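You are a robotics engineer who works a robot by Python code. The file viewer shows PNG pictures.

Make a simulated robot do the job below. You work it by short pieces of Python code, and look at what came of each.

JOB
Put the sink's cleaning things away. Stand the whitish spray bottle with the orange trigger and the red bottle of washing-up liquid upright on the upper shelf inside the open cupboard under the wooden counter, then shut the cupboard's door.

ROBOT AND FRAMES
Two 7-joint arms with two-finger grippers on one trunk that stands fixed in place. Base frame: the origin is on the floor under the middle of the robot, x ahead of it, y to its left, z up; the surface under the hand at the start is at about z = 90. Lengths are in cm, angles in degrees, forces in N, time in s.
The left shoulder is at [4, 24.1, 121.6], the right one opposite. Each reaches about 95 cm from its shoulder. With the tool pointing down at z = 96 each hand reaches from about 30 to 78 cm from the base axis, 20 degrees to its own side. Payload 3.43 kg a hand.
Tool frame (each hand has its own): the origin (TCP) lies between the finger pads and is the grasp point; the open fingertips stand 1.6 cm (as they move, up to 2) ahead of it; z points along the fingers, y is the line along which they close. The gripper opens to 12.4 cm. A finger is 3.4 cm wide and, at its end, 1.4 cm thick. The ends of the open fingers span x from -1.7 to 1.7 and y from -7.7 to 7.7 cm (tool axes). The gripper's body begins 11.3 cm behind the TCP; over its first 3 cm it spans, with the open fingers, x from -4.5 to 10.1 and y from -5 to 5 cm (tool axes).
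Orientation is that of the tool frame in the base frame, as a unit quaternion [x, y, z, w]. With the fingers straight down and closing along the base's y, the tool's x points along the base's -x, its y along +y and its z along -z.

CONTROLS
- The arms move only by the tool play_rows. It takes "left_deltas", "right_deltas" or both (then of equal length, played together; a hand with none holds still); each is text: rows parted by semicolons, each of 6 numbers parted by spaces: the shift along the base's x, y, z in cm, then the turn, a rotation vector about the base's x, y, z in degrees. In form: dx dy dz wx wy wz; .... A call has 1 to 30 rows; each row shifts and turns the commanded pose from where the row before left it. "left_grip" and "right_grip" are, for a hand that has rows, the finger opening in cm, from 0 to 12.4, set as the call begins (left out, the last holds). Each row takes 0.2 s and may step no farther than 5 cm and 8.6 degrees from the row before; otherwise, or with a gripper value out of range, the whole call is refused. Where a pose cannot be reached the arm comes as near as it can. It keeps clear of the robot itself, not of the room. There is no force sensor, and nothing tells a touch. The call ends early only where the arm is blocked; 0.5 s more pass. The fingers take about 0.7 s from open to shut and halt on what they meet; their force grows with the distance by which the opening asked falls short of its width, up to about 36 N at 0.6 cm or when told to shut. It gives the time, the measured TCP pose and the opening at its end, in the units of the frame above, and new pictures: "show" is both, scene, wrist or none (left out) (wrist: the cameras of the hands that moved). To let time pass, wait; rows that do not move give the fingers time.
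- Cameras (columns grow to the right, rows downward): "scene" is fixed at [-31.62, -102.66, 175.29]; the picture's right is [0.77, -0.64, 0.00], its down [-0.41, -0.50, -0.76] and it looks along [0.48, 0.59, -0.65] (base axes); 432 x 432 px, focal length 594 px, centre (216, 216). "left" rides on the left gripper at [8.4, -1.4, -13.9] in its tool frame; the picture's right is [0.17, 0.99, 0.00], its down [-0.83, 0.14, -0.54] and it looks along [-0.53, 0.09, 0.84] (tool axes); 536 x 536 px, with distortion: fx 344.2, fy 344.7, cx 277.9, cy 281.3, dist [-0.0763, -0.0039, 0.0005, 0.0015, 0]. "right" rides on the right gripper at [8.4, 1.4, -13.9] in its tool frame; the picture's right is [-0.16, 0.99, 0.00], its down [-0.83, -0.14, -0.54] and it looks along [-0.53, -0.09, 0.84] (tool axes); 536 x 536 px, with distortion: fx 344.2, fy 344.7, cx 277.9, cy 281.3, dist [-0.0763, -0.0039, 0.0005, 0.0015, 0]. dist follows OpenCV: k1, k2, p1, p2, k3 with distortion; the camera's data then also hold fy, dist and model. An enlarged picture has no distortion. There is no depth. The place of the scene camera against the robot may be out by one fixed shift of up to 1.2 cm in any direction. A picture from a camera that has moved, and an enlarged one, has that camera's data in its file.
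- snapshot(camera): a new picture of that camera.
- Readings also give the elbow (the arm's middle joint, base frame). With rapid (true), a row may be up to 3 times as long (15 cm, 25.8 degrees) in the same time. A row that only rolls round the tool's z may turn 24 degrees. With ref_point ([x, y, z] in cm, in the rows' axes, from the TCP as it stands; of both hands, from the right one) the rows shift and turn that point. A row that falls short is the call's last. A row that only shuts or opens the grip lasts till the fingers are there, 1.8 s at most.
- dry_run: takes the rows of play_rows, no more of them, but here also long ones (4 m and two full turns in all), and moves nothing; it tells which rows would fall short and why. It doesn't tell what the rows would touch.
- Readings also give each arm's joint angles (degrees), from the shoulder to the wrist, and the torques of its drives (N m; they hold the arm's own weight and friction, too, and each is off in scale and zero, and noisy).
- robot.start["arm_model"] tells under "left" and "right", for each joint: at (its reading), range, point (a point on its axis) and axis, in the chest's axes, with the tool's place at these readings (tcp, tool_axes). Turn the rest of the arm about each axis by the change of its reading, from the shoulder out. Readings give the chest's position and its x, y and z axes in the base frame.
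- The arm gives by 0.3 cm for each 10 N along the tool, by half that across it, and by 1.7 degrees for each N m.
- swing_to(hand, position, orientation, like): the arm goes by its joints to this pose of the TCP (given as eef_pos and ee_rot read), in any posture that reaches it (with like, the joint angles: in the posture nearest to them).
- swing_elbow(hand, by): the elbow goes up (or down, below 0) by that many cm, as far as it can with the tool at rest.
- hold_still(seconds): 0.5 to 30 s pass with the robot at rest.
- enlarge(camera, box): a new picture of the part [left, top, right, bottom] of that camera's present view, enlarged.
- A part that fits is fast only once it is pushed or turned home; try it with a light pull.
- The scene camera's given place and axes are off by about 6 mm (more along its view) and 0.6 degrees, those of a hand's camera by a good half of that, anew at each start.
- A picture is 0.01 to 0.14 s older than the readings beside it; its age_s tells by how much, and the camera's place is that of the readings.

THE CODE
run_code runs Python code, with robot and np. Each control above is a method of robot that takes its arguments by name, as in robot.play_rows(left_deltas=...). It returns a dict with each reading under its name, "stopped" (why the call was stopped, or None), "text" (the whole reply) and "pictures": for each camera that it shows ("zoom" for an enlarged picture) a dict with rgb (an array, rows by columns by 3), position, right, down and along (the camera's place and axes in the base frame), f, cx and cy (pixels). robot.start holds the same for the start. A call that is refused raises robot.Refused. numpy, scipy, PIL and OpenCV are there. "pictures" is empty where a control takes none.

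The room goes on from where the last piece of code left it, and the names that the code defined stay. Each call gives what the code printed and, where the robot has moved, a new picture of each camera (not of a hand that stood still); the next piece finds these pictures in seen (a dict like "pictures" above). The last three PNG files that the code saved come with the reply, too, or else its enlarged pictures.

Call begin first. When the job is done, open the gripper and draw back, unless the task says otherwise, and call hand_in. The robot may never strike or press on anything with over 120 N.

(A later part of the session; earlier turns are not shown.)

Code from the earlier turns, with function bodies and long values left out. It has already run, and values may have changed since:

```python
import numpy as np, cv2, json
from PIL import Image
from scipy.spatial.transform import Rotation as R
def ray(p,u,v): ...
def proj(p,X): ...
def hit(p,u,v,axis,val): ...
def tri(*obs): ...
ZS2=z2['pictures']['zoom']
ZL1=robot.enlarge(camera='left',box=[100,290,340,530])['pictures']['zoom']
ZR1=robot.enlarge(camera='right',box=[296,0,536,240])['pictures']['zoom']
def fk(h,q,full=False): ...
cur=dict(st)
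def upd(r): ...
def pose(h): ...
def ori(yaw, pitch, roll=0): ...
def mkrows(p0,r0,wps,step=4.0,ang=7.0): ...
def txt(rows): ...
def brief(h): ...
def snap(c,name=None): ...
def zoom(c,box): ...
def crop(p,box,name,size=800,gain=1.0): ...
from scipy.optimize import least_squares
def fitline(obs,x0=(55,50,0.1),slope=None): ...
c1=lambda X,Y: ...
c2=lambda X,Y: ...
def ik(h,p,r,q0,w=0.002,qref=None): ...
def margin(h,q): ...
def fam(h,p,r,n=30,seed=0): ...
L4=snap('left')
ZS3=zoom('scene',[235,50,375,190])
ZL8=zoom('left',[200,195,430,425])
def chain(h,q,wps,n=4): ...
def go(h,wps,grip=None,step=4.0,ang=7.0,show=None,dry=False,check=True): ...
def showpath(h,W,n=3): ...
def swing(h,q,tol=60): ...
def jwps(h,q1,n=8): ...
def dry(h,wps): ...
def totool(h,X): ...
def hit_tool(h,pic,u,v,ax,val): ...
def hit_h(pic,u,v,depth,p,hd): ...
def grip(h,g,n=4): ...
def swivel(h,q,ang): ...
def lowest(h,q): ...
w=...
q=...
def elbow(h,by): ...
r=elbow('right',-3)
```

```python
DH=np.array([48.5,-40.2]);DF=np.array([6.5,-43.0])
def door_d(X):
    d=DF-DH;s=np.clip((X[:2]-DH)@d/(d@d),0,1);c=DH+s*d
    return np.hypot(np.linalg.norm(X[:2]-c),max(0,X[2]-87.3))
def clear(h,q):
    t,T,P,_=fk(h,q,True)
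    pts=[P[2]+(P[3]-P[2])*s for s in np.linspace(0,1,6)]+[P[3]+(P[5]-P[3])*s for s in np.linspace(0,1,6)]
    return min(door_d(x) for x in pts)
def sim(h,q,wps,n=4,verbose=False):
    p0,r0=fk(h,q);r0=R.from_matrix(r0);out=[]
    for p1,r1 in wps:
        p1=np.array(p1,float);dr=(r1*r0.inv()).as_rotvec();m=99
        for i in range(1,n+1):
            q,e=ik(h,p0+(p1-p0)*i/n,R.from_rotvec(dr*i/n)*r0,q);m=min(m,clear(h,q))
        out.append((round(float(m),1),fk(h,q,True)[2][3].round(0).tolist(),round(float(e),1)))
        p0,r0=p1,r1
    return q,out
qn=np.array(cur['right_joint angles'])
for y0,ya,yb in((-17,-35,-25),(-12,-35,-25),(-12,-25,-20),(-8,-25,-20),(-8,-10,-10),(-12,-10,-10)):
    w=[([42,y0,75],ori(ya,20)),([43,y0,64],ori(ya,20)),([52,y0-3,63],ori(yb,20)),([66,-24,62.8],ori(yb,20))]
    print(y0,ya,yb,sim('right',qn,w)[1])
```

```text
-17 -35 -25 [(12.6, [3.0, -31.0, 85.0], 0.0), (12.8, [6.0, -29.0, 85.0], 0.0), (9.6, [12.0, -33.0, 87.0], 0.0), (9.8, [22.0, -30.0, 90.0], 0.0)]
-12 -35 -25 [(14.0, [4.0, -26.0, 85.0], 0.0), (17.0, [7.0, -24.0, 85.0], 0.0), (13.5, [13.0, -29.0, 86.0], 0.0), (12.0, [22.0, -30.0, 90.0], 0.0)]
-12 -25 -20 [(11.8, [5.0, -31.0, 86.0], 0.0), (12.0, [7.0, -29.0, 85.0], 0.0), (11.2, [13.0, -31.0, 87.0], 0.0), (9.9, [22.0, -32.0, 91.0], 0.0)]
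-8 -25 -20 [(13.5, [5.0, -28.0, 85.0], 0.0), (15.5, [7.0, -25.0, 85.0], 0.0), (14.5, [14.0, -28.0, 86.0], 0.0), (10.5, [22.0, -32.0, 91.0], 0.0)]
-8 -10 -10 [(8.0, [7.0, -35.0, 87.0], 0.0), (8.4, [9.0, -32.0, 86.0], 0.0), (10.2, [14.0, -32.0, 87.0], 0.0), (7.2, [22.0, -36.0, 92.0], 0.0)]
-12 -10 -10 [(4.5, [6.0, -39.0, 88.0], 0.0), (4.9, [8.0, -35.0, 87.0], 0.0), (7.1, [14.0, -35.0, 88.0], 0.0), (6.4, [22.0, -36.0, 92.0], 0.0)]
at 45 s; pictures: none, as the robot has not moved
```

```python
go('right',[([42,-12,75],ori(-34,20))],step=2.5,ang=4)
print(clear('right',cur['right_joint angles']))
go('right',[([43,-12,64],ori(-33,20))],step=2.5,ang=4)
print(clear('right',cur['right_joint angles']))
R6=snap('right')
```

```text
err [-0.09 -0.13 -0.06] [ 0.01  0.02 -0.08]
right tcp [ 41.91 -12.13  74.94] yaw -34.1 pitch 20.0 gap 5.59 q [-2.8, 8.0, -55.2, 100.7, -31.9, -110.4, 123.2] elb [4.0, -26.71, 84.78] tq [7.56, -4.89, 2.52, 16.39, -3.87, -1.5, -0.14] t 46.3
16.535905778996966
err [-0.01 -0.11 -0.02] [0.19 0.25 0.03]
right tcp [ 42.99 -12.11  63.98] yaw -33.0 pitch 20.3 gap 5.59 q [1.2, 6.0, -57.8, 77.8, -35.0, -101.2, 136.9] elb [6.36, -25.11, 85.02] tq [8.15, -4.3, 2.53, 15.3, -3.74, -2.04, -0.09] t 47.8
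17.673000209680307
at 48 s; pictures: scene, right
```

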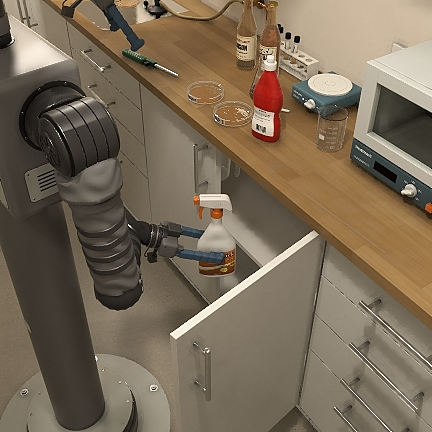

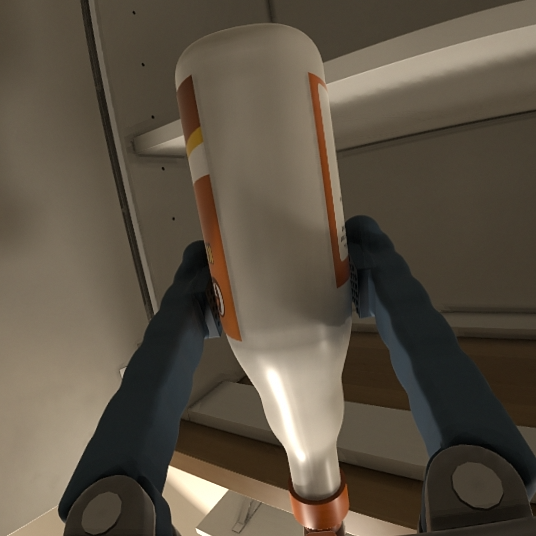

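```python
U=np.array([np.cos(np.radians(-6.3)),np.sin(np.radians(-6.3)),0]);V=np.array([-U[1],U[0],0])
def hit_u(pic,u,v,val):
    o,d=ray(pic,u,v);return o+d*(val-o@U)/(d@U)
ZR6=zoom('right',[316,0,536,220]);ZR7=zoom('right',[140,300,376,536])
print([hit_u(R6,u,v,58.5) for u,v in((138,153),(335,81),(530,24),(335,58),(470,12))])
print([hit_u(R6,u,v,57.0) for u,v in((195,413),(250,430),(350,447),(420,458))])
```

```text
[array([ 54.62, -38.34,  52.23]), array([ 57.26, -14.44,  52.01]), array([58.71, -1.28, 51.86]), array([ 57.29, -14.19,  50.34]), array([58.34, -4.67, 50.17])]
[array([ 53.28, -36.84,  84.55]), array([ 54.22, -28.33,  85.05]), array([ 55.54, -16.36,  84.29]), array([56.25, -9.92, 83.93])]
at 48 s; pictures: 110_zoom.png, 111_zoom.png
```

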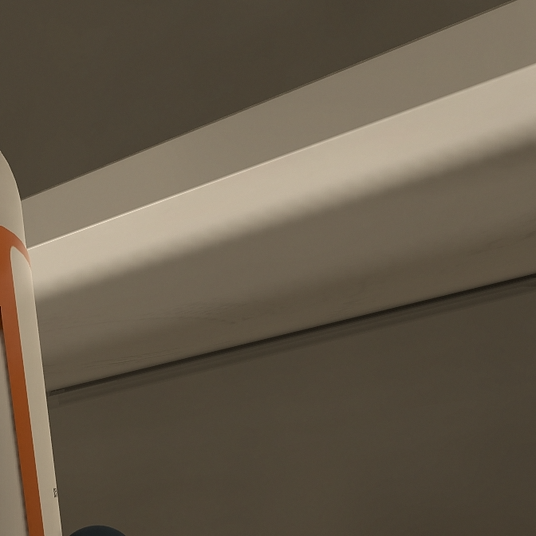

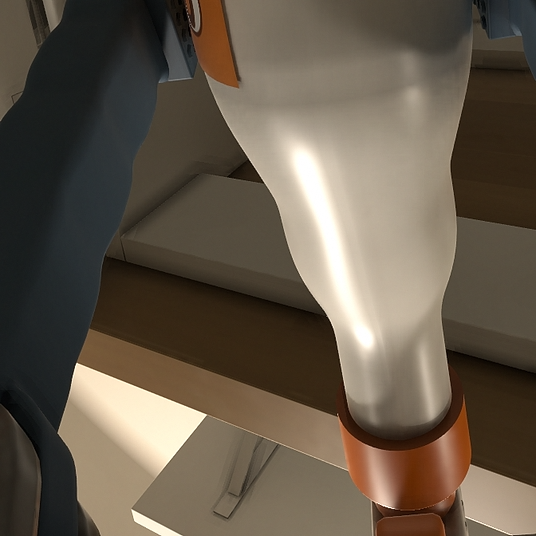

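```python
w=[([50,-15,63],ori(-24,20)),([58,-19.5,62.9],ori(-22,20)),([66.5,-23.5,62.8],ori(-22,20))]
print(sim('right',np.array(cur['right_joint angles']),w)[1])
go('right',w[:1],step=2,ang=4);print(clear('right',cur['right_joint angles']))
go('right',w[1:2],step=2,ang=4);print(clear('right',cur['right_joint angles']))
assert clear('right',cur['right_joint angles'])>9
go('right',w[2:],step=1.5,ang=4);print(clear('right',cur['right_joint angles']))
R7=snap('right')
```

```text
[(12.6, [11.0, -30.0, 86.0], 0.0), (10.4, [17.0, -32.0, 88.0], 0.0), (10.5, [23.0, -30.0, 90.0], 0.0)]
err [ 0.04  0.02 -0.11] [ 0.03  0.24 -0.12]
right tcp [ 50.04 -14.98  62.89] yaw -24.2 pitch 20.2 gap 5.59 q [9.5, 13.5, -61.8, 75.9, -32.4, -88.1, 132.6] elb [11.5, -30.13, 85.96] tq [11.29, -1.59, 4.03, 14.09, -3.75, -1.89, -0.06] t 49.1
12.676276225897757
err [ 0.02 -0.01 -0.16] [ 0.15  0.29 -0.03]
right tcp [ 58.02 -19.51  62.74] yaw -22.0 pitch 20.3 gap 5.59 q [18.5, 16.5, -62.7, 68.3, -29.8, -77.0, 130.8] elb [16.57, -31.86, 87.87] tq [14.75, 0.08, 5.02, 13.03, -3.32, -1.84, -0.09] t 50.6
10.479535039491681
err [ 0.06  0.13 -0.09] [ 0.15  0.29 -0.03]
right tcp [ 66.56 -23.37  62.71] yaw -22.0 pitch 20.3 gap 5.59 q [28.3, 13.7, -62.7, 51.5, -31.7, -63.8, 130.9] elb [22.4, -30.12, 90.32] tq [19.03, 1.16, 5.51, 10.87, -2.77, -1.78, -0.16] t 52.6
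12.2181740152211
at 53 s; pictures: scene, right
```

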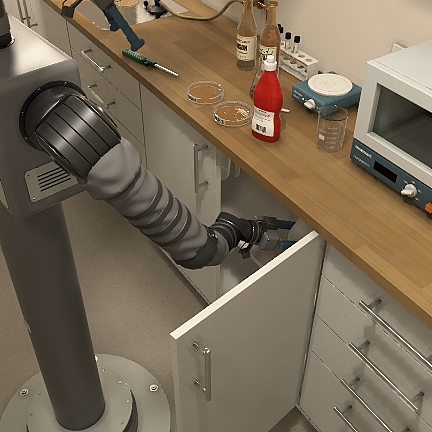

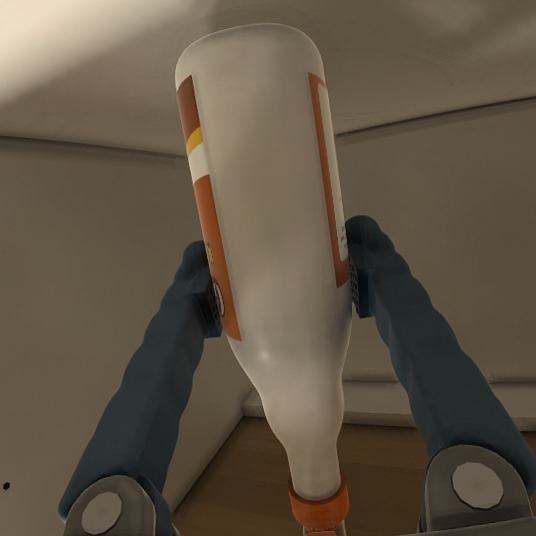

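```python
def tq(h,n=3):
    out=[cur[h+'_joint torques']]
    for i in range(n-1):
        r=upd(robot.hold_still(seconds=0.5));out.append(r[h+'_joint torques'])
    return np.mean(out,0)
import io,contextlib
def quiet(f,*a,**k):
    with contextlib.redirect_stdout(io.StringIO()):return f(*a,**k)
for zz in (61.8,61.3,60.9,60.6):
    quiet(go,'right',[([66.5,-23.5,zz],ori(-22,20))],step=0.5)
    t=tq('right');print(zz,pose('right')[0],t)
    if t[4]>-1.7:break
R8=snap('right')
```

```text
61.8 [ 66.5  -23.43  61.85] [18.7   0.65  5.15 10.7  -2.81 -1.95 -0.11]
61.3 [ 66.51 -23.61  61.34] [18.85  0.72  4.9  10.49 -2.79 -2.02 -0.08]
60.9 [ 66.49 -23.5   60.88] [18.79  0.33  4.85 10.27 -2.73 -2.02 -0.12]
60.6 [ 66.6  -23.64  60.79] [13.36 -0.58  3.75  7.98 -0.58 -0.4  -0.14]
at 59 s; pictures: scene, right
```

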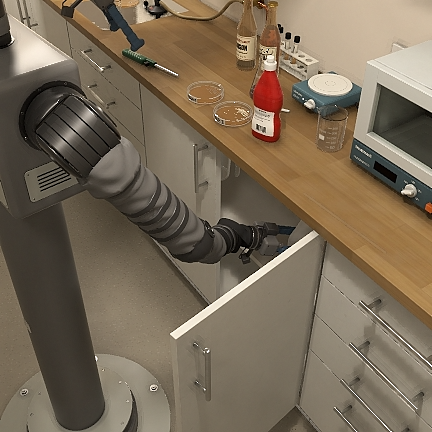

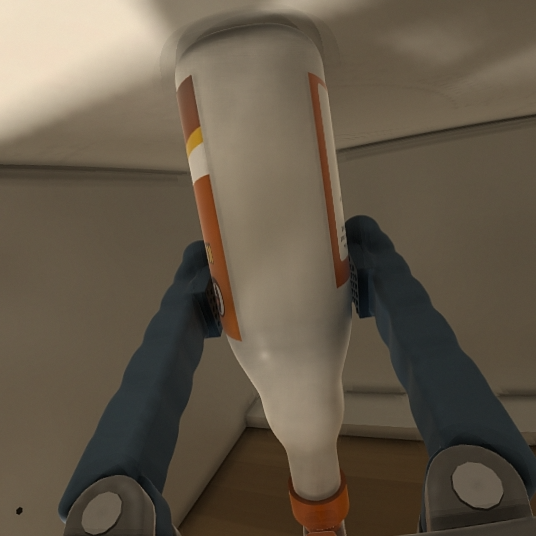

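```python
grip('right',6.8,3);grip('right',11.0,3)
R9=snap('right','R9')
hd=np.array([np.cos(np.radians(-22)),np.sin(np.radians(-22)),0])
P=np.array([66.5,-23.5,61.0])
w=[(P-10*hd,ori(-22,20)),([50,-14,63],ori(-24,20))]
print(sim('right',np.array(cur['right_joint angles']),w)[1])
go('right',w,step=2)
R10=snap('right')
```

```text
None
right tcp [ 66.47 -23.47  60.54] yaw -22.1 pitch 20.1 gap 6.75 q [29.3, 10.2, -64.2, 42.3, -36.2, -60.9, 136.7] elb [23.14, -27.75, 90.39] tq [14.62, 0.85, 4.34, 7.8, -0.99, -0.83, -0.13] t 60.2
None
right tcp [ 66.48 -23.49  60.55] yaw -22.1 pitch 20.1 gap 10.94 q [29.3, 10.2, -64.2, 42.3, -36.2, -60.9, 136.7] elb [23.14, -27.75, 90.39] tq [14.41, 0.24, 3.96, 7.72, -1.02, -0.79, -0.1] t 61.4
[(11.3, [16.0, -31.0, 87.0], 0.0), (11.8, [11.0, -29.0, 86.0], 0.0)]
err [-0.18 -0.11  0.02] [-0.21  0.2   0.01]
right tcp [ 49.82 -14.11  63.02] yaw -24.1 pitch 20.1 gap 10.94 q [9.5, 12.4, -61.8, 75.4, -32.8, -88.5, 132.3] elb [11.38, -29.41, 85.74] tq [7.65, -1.84, 3.34, 11.22, -1.44, -0.65, -0.12] t 64.2
at 64 s; pictures: scene, right, R9.png
```

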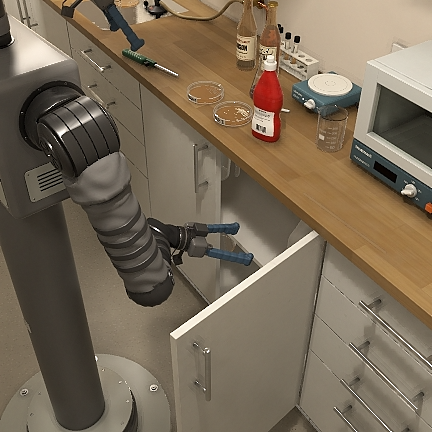

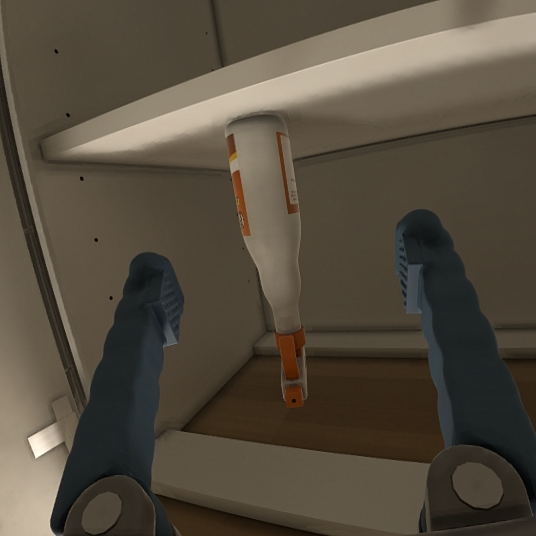

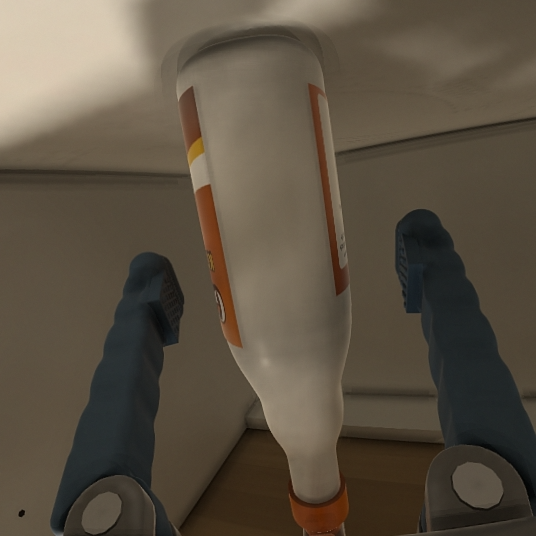

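```python
qn=np.array(cur['right_joint angles'])
for yy,ya,yb in((-10,-30,-15),(-6,-30,-20),(-4,-20,-10)):
    up=[([44,yy,65],ori(ya,20)),([44,yy,80],ori(ya,20)),([45,yy,98],ori(yb,20)),([52,-10.5,98],ori(5,20)),([62.8,-8.9,98],ori(11,20))]
    q,o=sim('right',qn,up);print(yy,ya,yb,o,q.round(0))
    dn=[([53,-8,100],ori(0,20)),([45,yy,99],ori(yb,20)),([44,yy,80],ori(ya,20)),([44,yy,64],ori(ya,20)),([53,-7,62.5],ori(-10,20)),([67,-8.5,62],ori(-8,20))]
    q,o=sim('right',q,dn);print('   ',o,q.round(0))
    print(dry('right',up+dn))
```

```text
-10 -30 -15 [(14.4, [7.0, -25.0, 85.0], 0.0), (16.4, [6.0, -26.0, 85.0], 0.0), (14.5, [11.0, -27.0, 86.0], 0.0), (4.5, [16.0, -39.0, 90.0], 0.0), (4.9, [23.0, -39.0, 94.0], 0.0)] [ 31.  28. -47. 120.  17. -79.  72.]
    [(6.7, [18.0, -32.0, 89.0], 0.0), (11.4, [12.0, -27.0, 86.0], 0.0), (14.5, [6.0, -27.0, 85.0], 0.0), (16.1, [8.0, -25.0, 85.0], 0.0), (14.0, [16.0, -28.0, 87.0], 0.0), (14.6, [25.0, -23.0, 91.0], 0.0)] [ 33.   3. -75.  41. -36. -58. 134.]
every row is in reach
-6 -30 -20 [(15.3, [8.0, -21.0, 85.0], 0.0), (19.9, [7.0, -23.0, 85.0], 0.0), (19.6, [11.0, -21.0, 86.0], 0.0), (4.6, [16.0, -39.0, 90.0], 0.0), (4.9, [23.0, -39.0, 94.0], 0.0)] [ 31.  28. -46. 120.  17. -78.  70.]
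    [(6.7, [18.0, -32.0, 88.0], 0.0), (13.4, [12.0, -21.0, 86.0], 0.0), (19.4, [7.0, -23.0, 85.0], 0.0), (19.6, [9.0, -21.0, 85.0], 0.0), (13.9, [16.0, -28.0, 87.0], 0.0), (14.5, [25.0, -23.0, 91.0], 0.0)] [ 33.   3. -76.  41. -35. -58. 135.]
every row is in reach
-4 -20 -10 [(14.6, [8.0, -24.0, 85.0], 0.0), (16.9, [7.0, -26.0, 85.0], 0.0), (16.5, [12.0, -24.0, 86.0], 0.0), (4.6, [16.0, -39.0, 90.0], 0.0), (4.9, [23.0, -39.0, 94.0], 0.0)] [ 31.  28. -46. 120.  17. -78.  70.]
    [(6.7, [18.0, -32.0, 88.0], 0.0), (12.5, [13.0, -24.0, 86.0], 0.0), (16.2, [8.0, -26.0, 85.0], 0.0), (16.5, [9.0, -24.0, 85.0], 0.0), (13.9, [16.0, -28.0, 87.0], 0.0), (14.5, [25.0, -23.0, 91.0], 0.0)] [ 33.   3. -76.  41. -35. -59. 135.]
every row is in reach
at 64 s; pictures: scene
```

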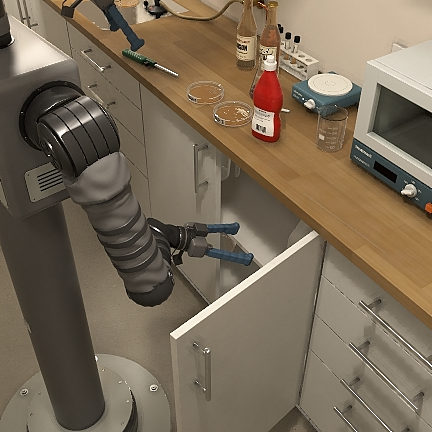

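```python
def cl():
    c=clear('right',cur['right_joint angles']);print('   clearance %.1f'%c);return c
go('right',[([44,-8,65],ori(-30,20)),([44,-7,80],ori(-30,20)),([45,-7,98],ori(-22,20))],grip=12.4,step=3);cl()
R11=snap('right','R11')
w=[([49,-8,101],ori(-12,20)),([51,-10,102],ori(-5,20))]
q,o=sim('right',np.array(cur['right_joint angles']),w);print(o,fk('right',lowest('right',q),True)[2][3])
```

```text
err [-0.11 -0.04 -0.01] [-0.05  0.33  0.25]
right tcp [44.89 -7.04 97.99] yaw -21.8 pitch 20.3 gap 12.36 q [8.0, -0.5, -55.8, 129.5, -19.1, -123.5, 89.2] elb [10.84, -21.25, 85.66] tq [7.08, -5.13, 2.28, 10.48, -1.12, -0.09, -0.05] t 68.0
   clearance 21.2
[(17.9, [15.0, -25.0, 86.0], 0.0), (13.2, [16.0, -29.0, 87.0], 0.0)] [  9.78 -20.6   85.4 ]
at 68 s; pictures: scene, right, R11.png
```

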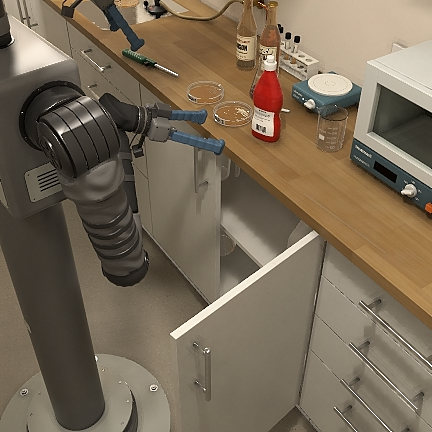

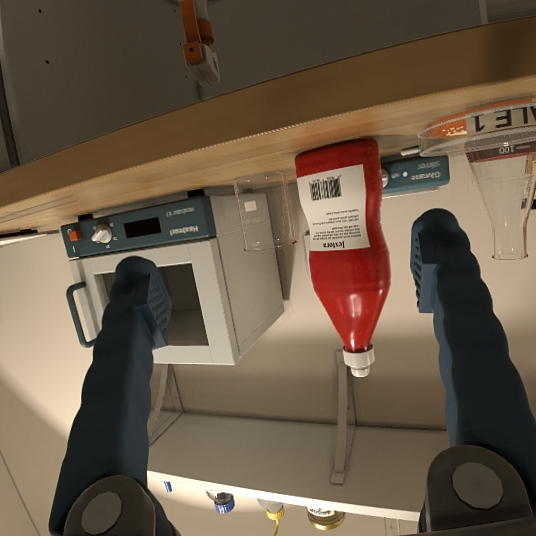

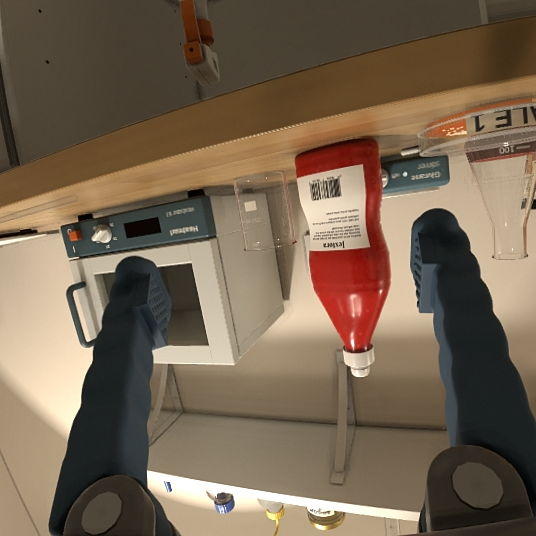

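```python
ZR11=zoom('right',[220,130,470,380])
zz=zoom('right',[285,150,395,260]);Image.fromarray(zz['rgb'][::-1,::-1]).save('lab.png')
Image.fromarray(ZR11['rgb']).save('ZR11.png')
go('right',w,step=2.5,ang=4);cl()
elbow('right',-4);cl()
R12=snap('right')
```

```text
err [ 0.02 -0.1   0.07] [-0.1   0.3   0.16]
right tcp [ 51.02 -10.1  102.07] yaw -4.9 pitch 20.3 gap 12.36 q [16.0, 10.9, -43.5, 138.2, 5.0, -112.8, 74.7] elb [15.97, -29.08, 87.21] tq [9.46, -1.11, 3.83, 9.95, -0.82, 0.29, -0.13] t 69.5
   clearance 13.4
elbow None
right tcp [ 51.05 -10.12 102.06] yaw -4.9 pitch 20.5 gap 12.36 q [8.3, 1.8, -36.6, 138.2, -3.0, -102.9, 59.1] elb [11.63, -23.39, 85.49] tq [7.8, -3.68, 2.2, 9.78, -0.76, 0.58, -0.12] t 70.5
   clearance 19.2
at 71 s; pictures: scene, right, lab.png, ZR11.png
```

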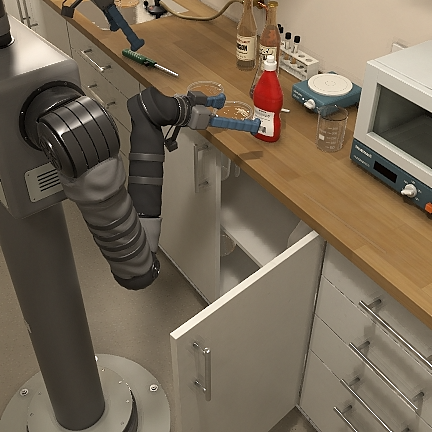

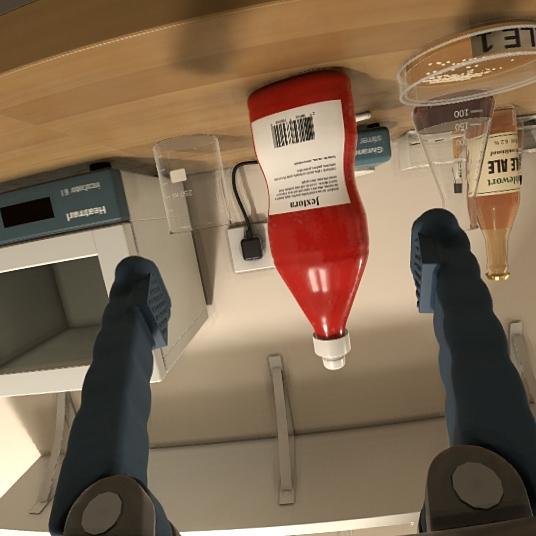

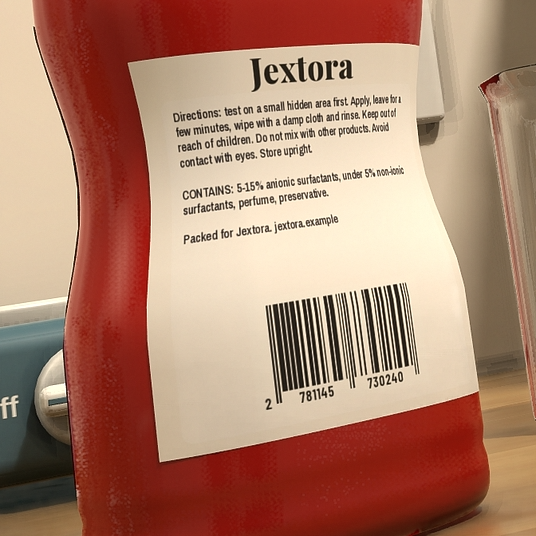

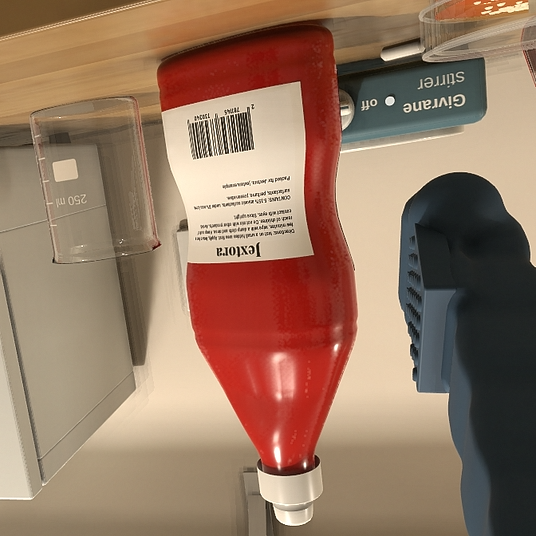

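```python
ZR12=zoom('right',[150,55,470,375])
def redmask(p):
    a=p['rgb'].astype(float);return (a[...,0]>2.6*a[...,1])&(a[...,0]>50)&(a[...,0]>2.2*a[...,2])
cap=tri((ZR11,294,518),(R12,334,365),(ZL8,212,497),(ZL1,277,412),(ZS3,111,22));print('cap',cap,tri((ZR11,294,518),(R12,334,365)))
for nm,obs in dict(TL=[(ZR11,314,255),(R12,350,203),(ZL8,249,197),(ZL1,338,181),(ZS3,59,172)],TR=[(ZR11,188,264),(R12,269,214),(ZL8,176,221),(ZL1,259,202),(ZS3,120,193)],BL=[(ZR11,301,81),(R12,340,99),(ZL8,260,71),(ZL1,347,107),(ZS3,57,248)],BR=[(ZR11,163,112),(R12,252,122),(ZS3,112,272)]).items():print(nm,tri(*obs))
hd=np.array([np.cos(np.radians(10)),np.sin(np.radians(10)),0]);Cr=np.array([62.9,-8.8,0])
m=redmask(ZR12)
for v in range(60,460,20):
    xs=np.where(m[v,130:400])[0]+130
    if len(xs):print(v,hit_h(ZR12,xs.min(),v,0,Cr,hd),hit_h(ZR12,xs.max(),v,0,Cr,hd))
```

```text
cap (array([ 62.84,  -8.65, 112.86]), [0.25, 0.2, 0.18, 0.32, 0.38]) (array([ 63.02,  -8.45, 112.94]), [0.04, 0.04])
TL (array([60.69, -5.92, 99.34]), [0.23, 0.19, 0.03, 0.27, 0.41])
TR (array([ 61.83, -11.89,  99.3 ]), [0.27, 0.05, 0.23, 0.16, 0.14])
BL (array([60.8 , -5.83, 92.17]), [0.41, 0.31, 0.04, 0.19, 0.62])
BR (array([ 61.46, -12.03,  92.37]), [0.3, 0.14, 0.44])
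60 [ 0.   -0.74 89.65] [ 0.    4.24 90.92]
80 [-0.   -3.19 89.91] [-0.    4.24 91.74]
100 [-0.   -3.71 90.68] [-0.    4.24 92.57]
120 [-0.   -3.67 91.61] [-0.    4.24 93.4 ]
140 [ 0.   -3.73 92.53] [ 0.    4.15 94.23]
160 [-0.    3.39 94.94] [ 0.    4.01 95.07]
180 [-0.   -3.7  94.43] [-0.    3.79 95.9 ]
200 [ 0.    3.1  96.67] [-0.    3.6  96.76]
220 [-0.    3.05 97.57] [-0.    3.51 97.65]
240 [-0.    3.13 98.51] [ 0.    3.68 98.6 ]
260 [-0.    2.84 99.41] [ 0.    3.86 99.56]
280 [ 0.   -3.38 99.48] [ -0.     3.95 100.52]
300 [ -0.    -3.67 100.49] [ -0.     4.09 101.5 ]
320 [  0.    -3.68 101.55] [  0.     4.08 102.47]
340 [  0.    -3.69 102.62] [ -0.     3.99 103.45]
360 [ -0.    -3.48 103.74] [ -0.     3.6  104.41]
380 [  0.    -2.98 104.89] [ -0.     3.3  105.41]
400 [  0.    -2.48 106.04] [ -0.     2.8  106.42]
420 [ -0.    -1.92 107.21] [ -0.     2.38 107.46]
440 [  0.    -1.36 108.38] [  0.     1.91 108.53]
at 71 s; pictures: 160_zoom.png
```

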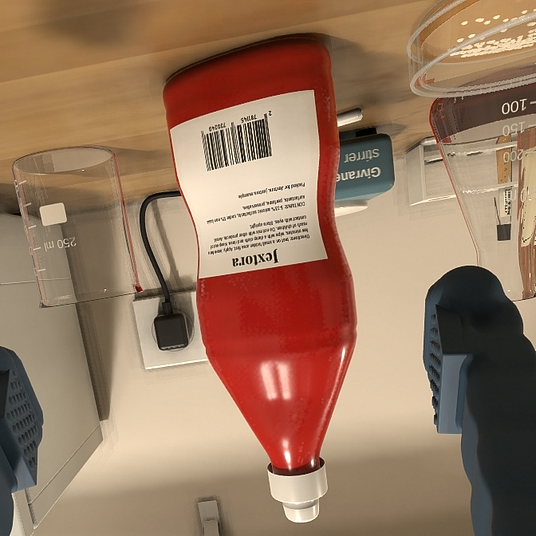

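```python
Cr=np.array([62.9,-8.55,97.7]);hd=np.array([np.cos(np.radians(9)),np.sin(np.radians(9)),0])
w=[(Cr-10*hd+[0,0,2],ori(3,20)),(Cr-8*hd,ori(9,20)),(Cr,ori(9,20))]
q,o=sim('right',np.array(cur['right_joint angles']),w);print(o)
go('right',w[:1],step=2,ang=3);cl()
elbow('right',-4);cl()
q,o=sim('right',np.array(cur['right_joint angles']),w[1:]);print(o)
assert min(x[0] for x in o)>9.5
go('right',w[1:2],step=2,ang=3);cl()
R13=snap('right')
```

```text
[(13.6, [12.0, -29.0, 86.0], 0.0), (9.6, [13.0, -33.0, 87.0], 0.0), (9.9, [19.0, -31.0, 89.0], 0.0)]
err [-0.18 -0.07  0.14] [-0.07  0.3  -0.11]
right tcp [ 52.84 -10.18  99.84] yaw 2.9 pitch 20.3 gap 12.36 q [8.7, 9.8, -33.4, 136.5, 5.3, -93.0, 56.6] elb [12.21, -28.68, 86.04] tq [8.01, -0.77, 2.99, 11.03, -0.61, 0.63, -0.16] t 71.7
   clearance 14.0
elbow None
right tcp [ 52.86 -10.26  99.73] yaw 2.7 pitch 20.2 gap 12.36 q [5.9, 5.4, -30.2, 136.5, 3.9, -90.3, 50.0] elb [10.43, -25.86, 85.4] tq [7.48, -2.04, 2.6, 10.54, -0.67, 0.73, -0.16] t 72.5
   clearance 16.7
[(12.6, [11.0, -30.0, 86.0], 0.0), (12.8, [18.0, -29.0, 88.0], 0.0)]
err [-0.12 -0.07 -0.1 ] [-0.13  0.25  0.16]
right tcp [54.88 -9.87 97.6 ] yaw 9.1 pitch 20.3 gap 12.36 q [7.2, 11.6, -28.6, 132.8, 10.2, -81.3, 47.5] elb [11.39, -30.12, 86.09] tq [8.61, -0.21, 3.3, 11.0, -0.5, 0.72, -0.13] t 73.7
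   clearance 12.7
at 74 s; pictures: scene, right
```

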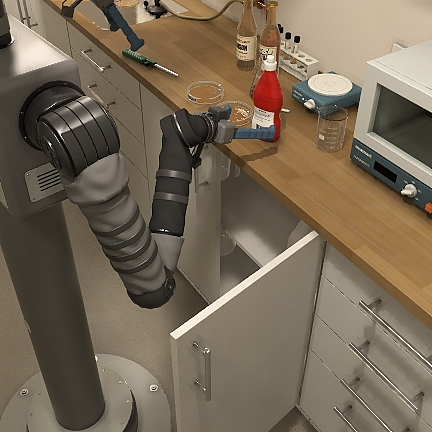

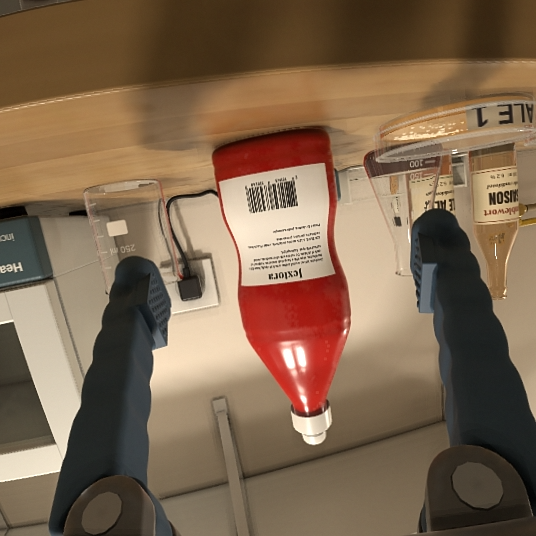

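```python
print(tri((ZR11,294,518),(R12,334,365),(R13,315,438)))
print([hit_h(R13,u,v,0,Cr,hd) for u,v in((214,165),(333,150),(238,255),(335,235),(241,315),(351,305))])
go('right',[(Cr,ori(9,20))],step=1.5);cl()
R14=snap('right')
ZS6=zoom('scene',[170,30,330,190])
```

```text
(array([ 62.8 ,  -8.41, 112.83]), [0.04, 0.06, 0.02])
[array([ 0.  , -3.83, 91.2 ]), array([-0.  ,  4.18, 91.55]), array([ 0.  , -3.28, 97.5 ]), array([-0.  ,  3.61, 97.12]), array([ -0.  ,  -3.86, 101.89]), array([ -0.  ,   4.14, 102.24])]
err [-0.2  -0.1  -0.09] [-0.11  0.25  0.32]
right tcp [62.7  -8.65 97.61] yaw 9.3 pitch 20.3 gap 12.36 q [17.2, 8.9, -27.5, 118.9, 12.0, -76.2, 45.4] elb [17.24, -28.56, 87.52] tq [12.37, -1.32, 3.54, 11.43, -0.54, 0.8, -0.13] t 75.3
   clearance 13.9
at 75 s; pictures: scene, right, 171_zoom.png
```

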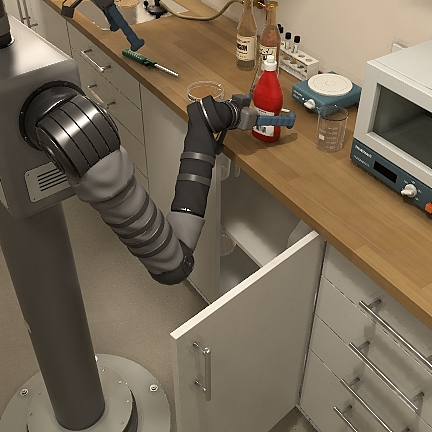

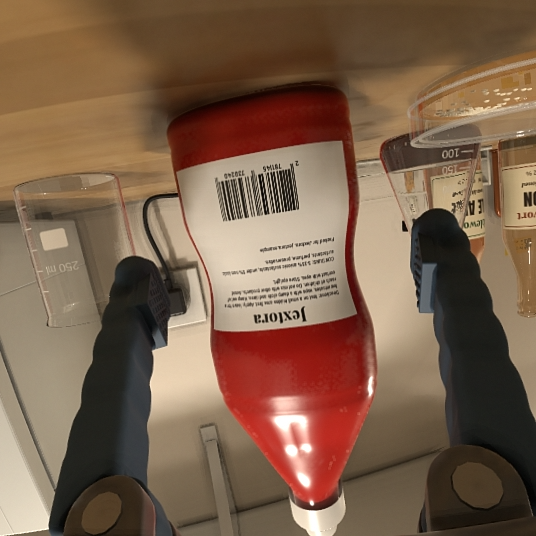

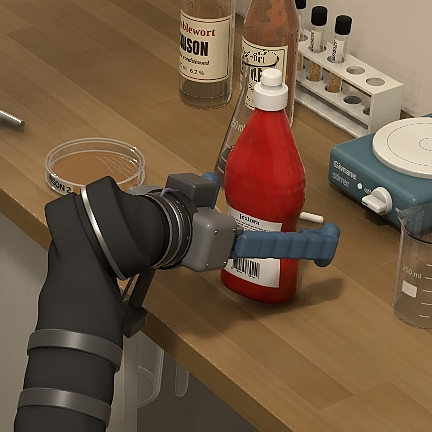

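```python
Cr=np.array([62.9,-8.35,97.6])
go('right',[(Cr,ori(9,20))],grip=9.2)
grip('right',8.2,2)
grip('right',6.0,4)
R15=snap('right','R15');pg=pose('right')
go('right',[(Cr+[0,0,2.7],ori(9,20))],step=0.8);cl()
R16=snap('right')
```

```text
err [-0.05  0.06 -0.01] [-0.11  0.25  0.32]
right tcp [62.85 -8.29 97.59] yaw 9.3 pitch 20.3 gap 9.16 q [17.2, 8.6, -27.7, 118.7, 11.7, -76.2, 45.5] elb [17.63, -27.91, 87.7] tq [11.8, -1.44, 3.41, 12.02, -0.52, 0.67, -0.1] t 76.2
None
right tcp [62.85 -8.29 97.59] yaw 9.3 pitch 20.3 gap 8.18 q [17.2, 8.6, -27.7, 118.7, 11.7, -76.2, 45.5] elb [17.63, -27.91, 87.7] tq [11.89, -1.17, 3.6, 11.78, -0.59, 0.7, -0.09] t 77.2
None
right tcp [62.86 -8.29 97.6 ] yaw 9.2 pitch 20.1 gap 7.16 q [17.2, 8.6, -27.8, 118.7, 11.6, -76.2, 45.5] elb [17.63, -27.91, 87.7] tq [11.72, -1.0, 3.58, 11.43, -0.5, 0.63, -0.1] t 78.6
err [-0.14 -0.15 -0.1 ] [-0.13  0.25  0.16]
right tcp [ 62.76  -8.5  100.2 ] yaw 9.1 pitch 20.3 gap 7.16 q [19.3, 7.0, -26.4, 120.6, 14.9, -81.4, 44.8] elb [18.66, -27.2, 87.83] tq [15.33, -2.36, 4.33, 14.49, -1.04, 1.46, -0.06] t 80.0
   clearance 15.0
at 80 s; pictures: scene, right, R15.png
```

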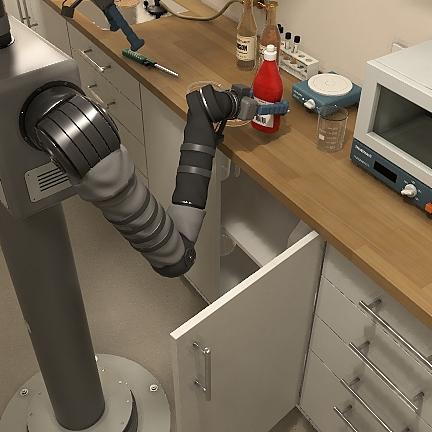

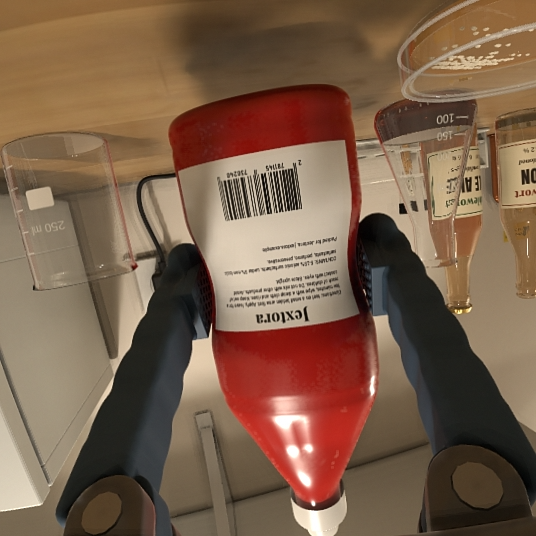

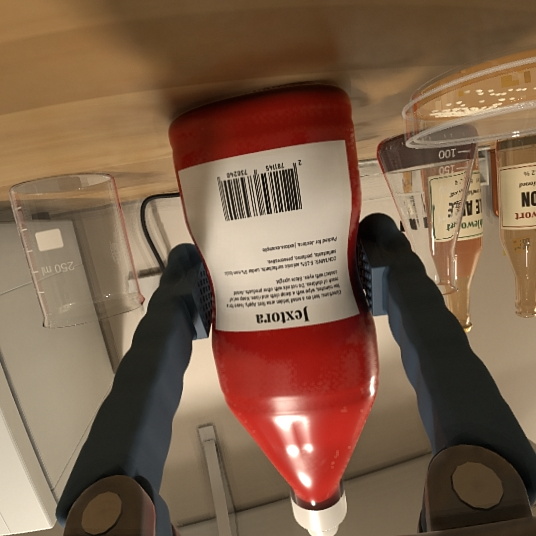

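```python
dn=[([54,-9.5,100.3],ori(5,20)),([44.5,-11,100],ori(-13,20)),([43.5,-11,92],ori(-18,20)),([43.5,-11,80],ori(-22,20)),([44,-11,64],ori(-22,20)),([53,-8.5,62],ori(-10,20)),([65.5,-9,61.5],ori(-7,20)),([65.5,-9,59.2],ori(-7,20))]
q,o=sim('right',np.array(cur['right_joint angles']),dn);print(o,q.round(0));print(dry('right',dn))
```

```text
[(15.4, [12.0, -26.0, 86.0], 0.0), (18.5, [3.0, -20.0, 85.0], 0.0), (20.5, [-1.0, -24.0, 85.0], 0.0), (19.6, [-2.0, -25.0, 85.0], 0.0), (18.7, [1.0, -25.0, 85.0], 0.0), (16.9, [9.0, -26.0, 85.0], 0.0), (17.2, [20.0, -23.0, 89.0], 0.0), (20.0, [22.0, -20.0, 90.0], 0.0)] [ 26.  -2. -55.  34. -63. -48. 135.]
every row is in reach
at 80 s; pictures: scene
```

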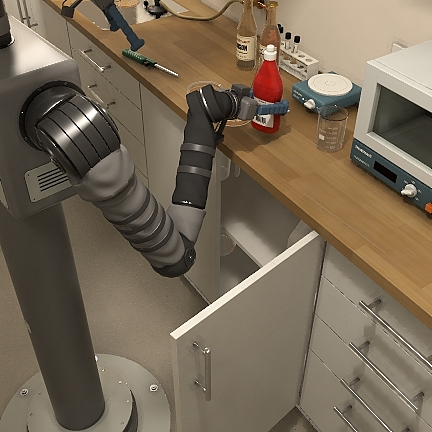

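```python
go('right',dn[:2],step=2,ang=3);cl()
go('right',dn[2:4],step=2.5,ang=4);cl()
go('right',dn[4:6],step=2.5,ang=4);cl()
R17=snap('right')
```

```text
err [-0.04 -0.05  0.05] [ 0.12 -0.11  0.2 ]
right tcp [ 44.46 -11.05 100.05] yaw -12.7 pitch 19.9 gap 7.16 q [-5.3, -2.5, -42.9, 142.2, -24.1, -98.4, 59.7] elb [3.17, -20.56, 84.94] tq [5.76, -5.52, 0.76, 13.39, -1.62, 1.03, -0.11] t 82.8
   clearance 22.4
err [-0.19 -0.06 -0.04] [-0.14  0.35  0.18]
right tcp [ 43.31 -11.06  79.96] yaw -21.9 pitch 20.3 gap 7.16 q [-13.3, 5.1, -43.8, 113.7, -45.6, -83.8, 94.3] elb [-2.04, -25.23, 85.43] tq [5.04, -4.43, 1.39, 16.28, -2.79, -0.31, -0.08] t 85.2
   clearance 19.8
err [-0.11  0.04 -0.09] [0.01 0.1  0.2 ]
right tcp [52.89 -8.46 61.91] yaw -9.8 pitch 20.1 gap 7.16 q [4.8, 6.3, -49.1, 70.4, -55.7, -60.7, 117.7] elb [9.36, -25.71, 85.12] tq [9.27, -3.59, 3.05, 14.58, -2.39, -0.97, -0.09] t 88.1
   clearance 17.0
at 88 s; pictures: scene, right
```

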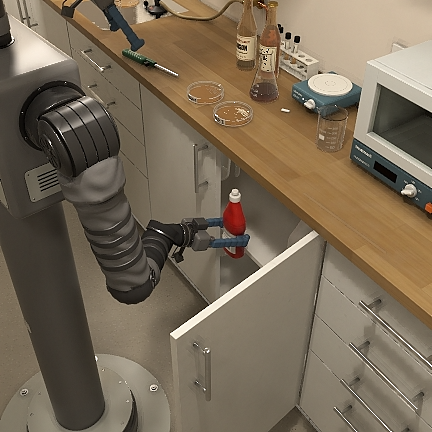

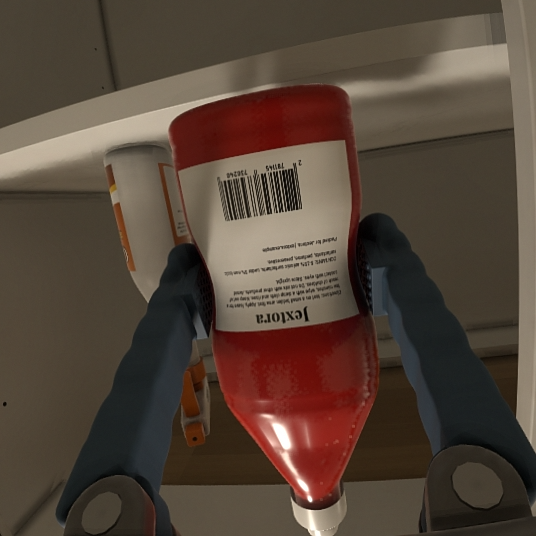

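```python
go('right',[([65.5,-8.6,61.5],ori(-7,20))],step=1.5,ang=3);cl()
t0=tq('right');print(t0)
for zz in (60.3,59.8,59.5,59.25,59.0):
    quiet(go,'right',[([65.5,-8.6,zz],ori(-7,20))],step=0.5)
    t=tq('right');print(zz,pose('right')[0],t)
    if t[0]<t0[0]-2.6:break
R18=snap('right')
```

```text
err [-0.31  0.02 -0.08] [ 0.24  0.15 -0.12]
right tcp [65.19 -8.58 61.42] yaw -7.0 pitch 20.2 gap 7.16 q [23.1, 0.8, -51.6, 44.9, -57.5, -49.0, 124.4] elb [20.25, -22.27, 88.81] tq [16.26, -4.47, 3.49, 13.36, -1.79, -1.17, -0.13] t 90.4
   clearance 19.9
[16.28 -4.26  3.45 13.27 -1.9  -1.23 -0.11]
60.3 [65.35 -8.63 60.21] [16.19 -4.24  3.18 12.63 -1.83 -1.43 -0.1 ]
59.8 [65.39 -8.71 59.75] [16.24 -4.81  3.18 12.31 -1.8  -1.51 -0.1 ]
59.5 [65.47 -8.59 59.58] [15.53 -4.19  2.96 11.37 -1.51 -1.42 -0.09]
59.25 [65.45 -8.55 59.56] [11.72 -4.5   2.7   8.67 -0.25  0.18 -0.01]
at 98 s; pictures: scene, right
```

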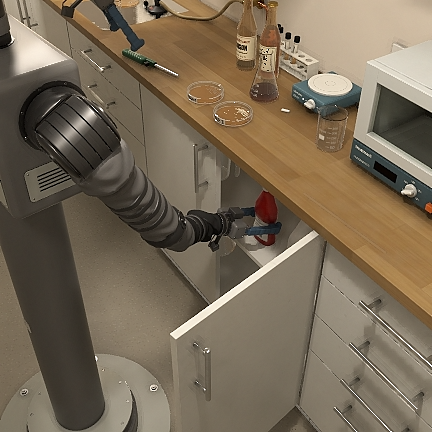

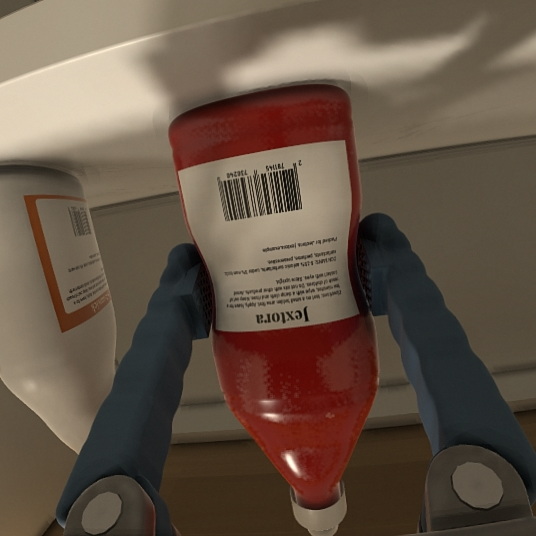

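```python
quiet(go,'right',[([65.5,-8.6,59.42],ori(-7,20))])
grip('right',8.0,3);grip('right',11.2,3)
R19=snap('right','R19')
hd=np.array([np.cos(np.radians(-7)),np.sin(np.radians(-7)),0]);P=np.array([65.5,-8.6,59.8])
go('right',[(P-8*hd,ori(-7,20))],step=1.5);cl()
go('right',[([46,-11,64],ori(-16,22))],step=2.5,ang=4);cl()
R20=snap('right')
```

```text
None
right tcp [65.46 -8.58 59.27] yaw -7.2 pitch 20.1 gap 8.02 q [25.7, -2.4, -54.0, 34.4, -63.2, -48.4, 134.1] elb [21.49, -20.22, 89.66] tq [13.32, -3.45, 2.94, 9.92, -0.83, -0.74, -0.11] t 100.3
None
right tcp [65.46 -8.58 59.27] yaw -7.2 pitch 20.1 gap 11.23 q [25.7, -2.4, -54.0, 34.4, -63.2, -48.4, 134.1] elb [21.49, -20.22, 89.66] tq [13.43, -3.94, 2.94, 9.79, -0.83, -0.76, -0.14] t 101.5
err [ 0.1  -0.16 -0.14] [-0.02  0.07 -0.16]
right tcp [57.66 -7.79 59.66] yaw -7.2 pitch 20.1 gap 11.23 q [12.6, 3.4, -51.2, 56.4, -59.5, -54.8, 123.9] elb [13.81, -23.9, 86.19] tq [9.45, -3.61, 2.42, 11.02, -1.13, -0.71, -0.06] t 103.2
   clearance 18.6
err [-0.17 -0.12 -0.12] [-0.24  0.17  0.16]
right tcp [ 45.83 -11.12  63.88] yaw -16.0 pitch 22.1 gap 11.23 q [-5.7, 8.8, -46.5, 85.0, -51.9, -69.7, 114.1] elb [2.16, -27.36, 84.81] tq [4.16, -3.1, 1.98, 12.92, -1.35, -0.53, -0.05] t 105.0
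   clearance 16.0
at 105 s; pictures: scene, right, R19.png
```

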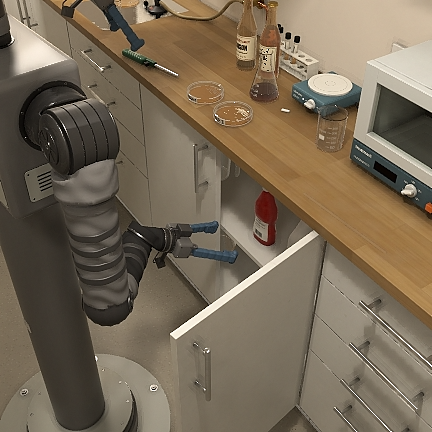

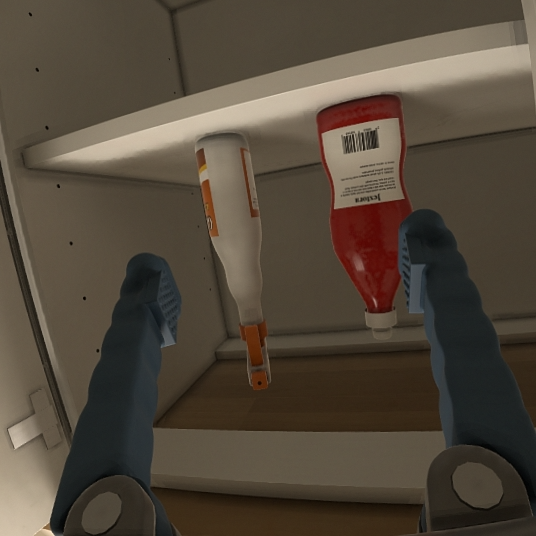

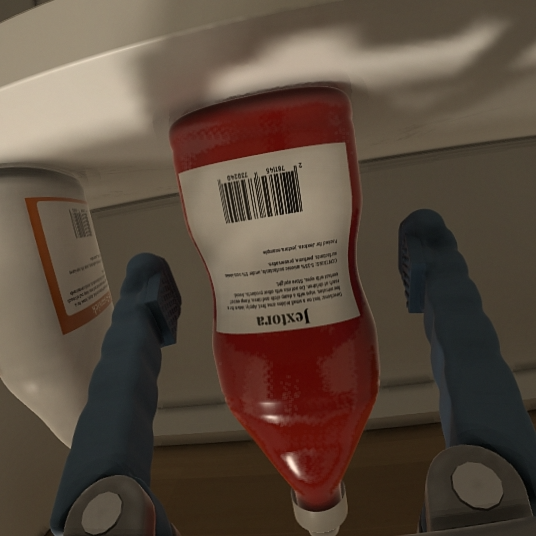

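```python
print('red cap',tri((R20,381,334),(R19,320,534)),'spray nozzle',tri((R20,260,383),(R10,294,401),(R17,194,435)))
print('door top z from L4/R0',fitline.__name__)
for zz in(86.5,87.2):
    print(zz,'R0 inner',hit(ZR1,152,293,2,zz),hit(ZR1,10,0,2,zz),'outer',hit(ZR1,128,312,2,zz),hit(ZR1,0,45,2,zz))
    print('  scene',hit(ZS2,294,145,2,zz),hit(ZS2,88,291,2,zz),hit(ZS2,97,298,2,zz))
    print('  L4',hit(L4,0,177,2,zz),hit(L4,93,218,2,zz))
HG=55.1*U-34.8*V;print(HG)
def doorpose(psi,r,off,z,head,pit):
    d=np.array([np.cos(np.radians(psi)),np.sin(np.radians(psi)),0]);n=np.array([-d[1],d[0],0])
    return HG+r*d+off*n+[0,0,z],ori(head,pit)
p,r=doorpose(184,27,6,78,70,50);print(p)
F=fam('right',p,r,n=40)
```

```text
red cap (array([64.12, -8.24, 73.9 ]), [0.01, 0.01]) spray nozzle (array([ 62.54, -21.56,  78.62]), [0.12, 0.16, 0.27])
door top z from L4/R0 fitline
86.5 R0 inner [ 48.13 -39.55  86.5 ] [ 31.45 -40.53  86.5 ] outer [ 48.37 -41.3   86.5 ] [ 32.73 -41.86  86.5 ]
  scene [ 48.56 -40.17  86.5 ] [  6.68 -42.81  86.5 ] [  6.91 -44.48  86.5 ]
  L4 [ 31.58 -40.74  86.5 ] [ 45.66 -40.1   86.5 ]
87.2 R0 inner [ 47.97 -39.66  87.2 ] [ 31.54 -40.63  87.2 ] outer [ 48.2  -41.38  87.2 ] [ 32.81 -41.94  87.2 ]
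  scene [ 47.93 -40.67  87.2 ] [  6.38 -43.29  87.2 ] [  6.61 -44.94  87.2 ]
  L4 [ 31.62 -39.31  87.2 ] [ 45.35 -38.68  87.2 ]
[ 50.95 -40.64   0.  ]
[ 24.43 -48.51  78.  ]
[ -17  106  -54  102 -163  -44 -139] elb [  8. -60. 128.] m 1
[ -17  106  -54  102 -163  -44 -139] elb [  8. -60. 128.] m 1
[ -17  106  -54  102 -163  -44 -139] elb [  8. -60. 128.] m 1
[ -18  106  -53  102 -162  -44 -140] elb [  8. -60. 128.] m 2
[ -23  107  -50  102 -158  -44 -143] elb [  9. -60. 128.] m 6
[ -39  113  -41  102 -141  -47 -155] elb [ 14. -59. 129.] m 17
[ -40  113  -41  102 -140  -48 -155] elb [ 14. -59. 129.] m 17
[  71   17  121  102  -24 -140 -144] elb [ 36. -37. 109.] m 24
[  79   22  126  102  -42 -123 -157] elb [ 36. -40. 113.] m 15
[-56  54  37 102 131 -83 -71] elb [-11. -55. 108.] m 10
[ -39   40   41  102  127 -109  -56] elb [-11. -49.  99.] m 27
[ -20   24   51  102  137 -152  -31] elb [ -5. -41.  90.] m 12
[ -18   23   53  102  140 -158  -27] elb [ -4. -41.  90.] m 6
[  78  105 -125  102  -54   53   52] elb [ -3. -60. 121.] m 22
[  43  102 -100  102  -37   47   42] elb [  1. -61. 124.] m 42
[ 42 102 -98 102 -36  46  41] elb [  1. -61. 125.] m 42
[ 21 102 -82 102 -26  45  35] elb [  3. -61. 126.] m 42
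[ 15 102 -77 102 -24  44  33] elb [  4. -61. 126.] m 42
[ 11 102 -74 102 -22  44  31] elb [  4. -61. 126.] m 42
[  7 102 -71 102 -20  44  30] elb [  4. -60. 127.] m 42
[-17 106 -53 102  -5  44  18] elb [  8. -60. 128.] m 41
[169  75 122 102  -9  43  22] elb [  7. -60. 128.] m 1
[-45 115 -39 102  20  50  -5] elb [ 16. -58. 130.] m 21
[ 65  14 117 102  41 156 -83] elb [ 35. -35. 106.] m 8
[ 68  15 119 102  45 147 -77] elb [ 36. -36. 107.] m 17
[ 90  30 133 102  52 104 -52] elb [ 35. -44. 119.] m 14
[153  72 133 102   3  45  11] elb [ 10. -60. 129.] m 14
[ 92  32 134 102  52  99 -50] elb [ 34. -45. 120.] m 13
[ 94  33 135 102  52  96 -48] elb [ 34. -46. 121.] m 12
[111  48 142 102  43  70 -31] elb [ 26. -53. 128.] m 5
[114  51 142 102  41  66 -28] elb [ 25. -54. 128.] m 5
at 105 s; pictures: none, as the robot has not moved
```

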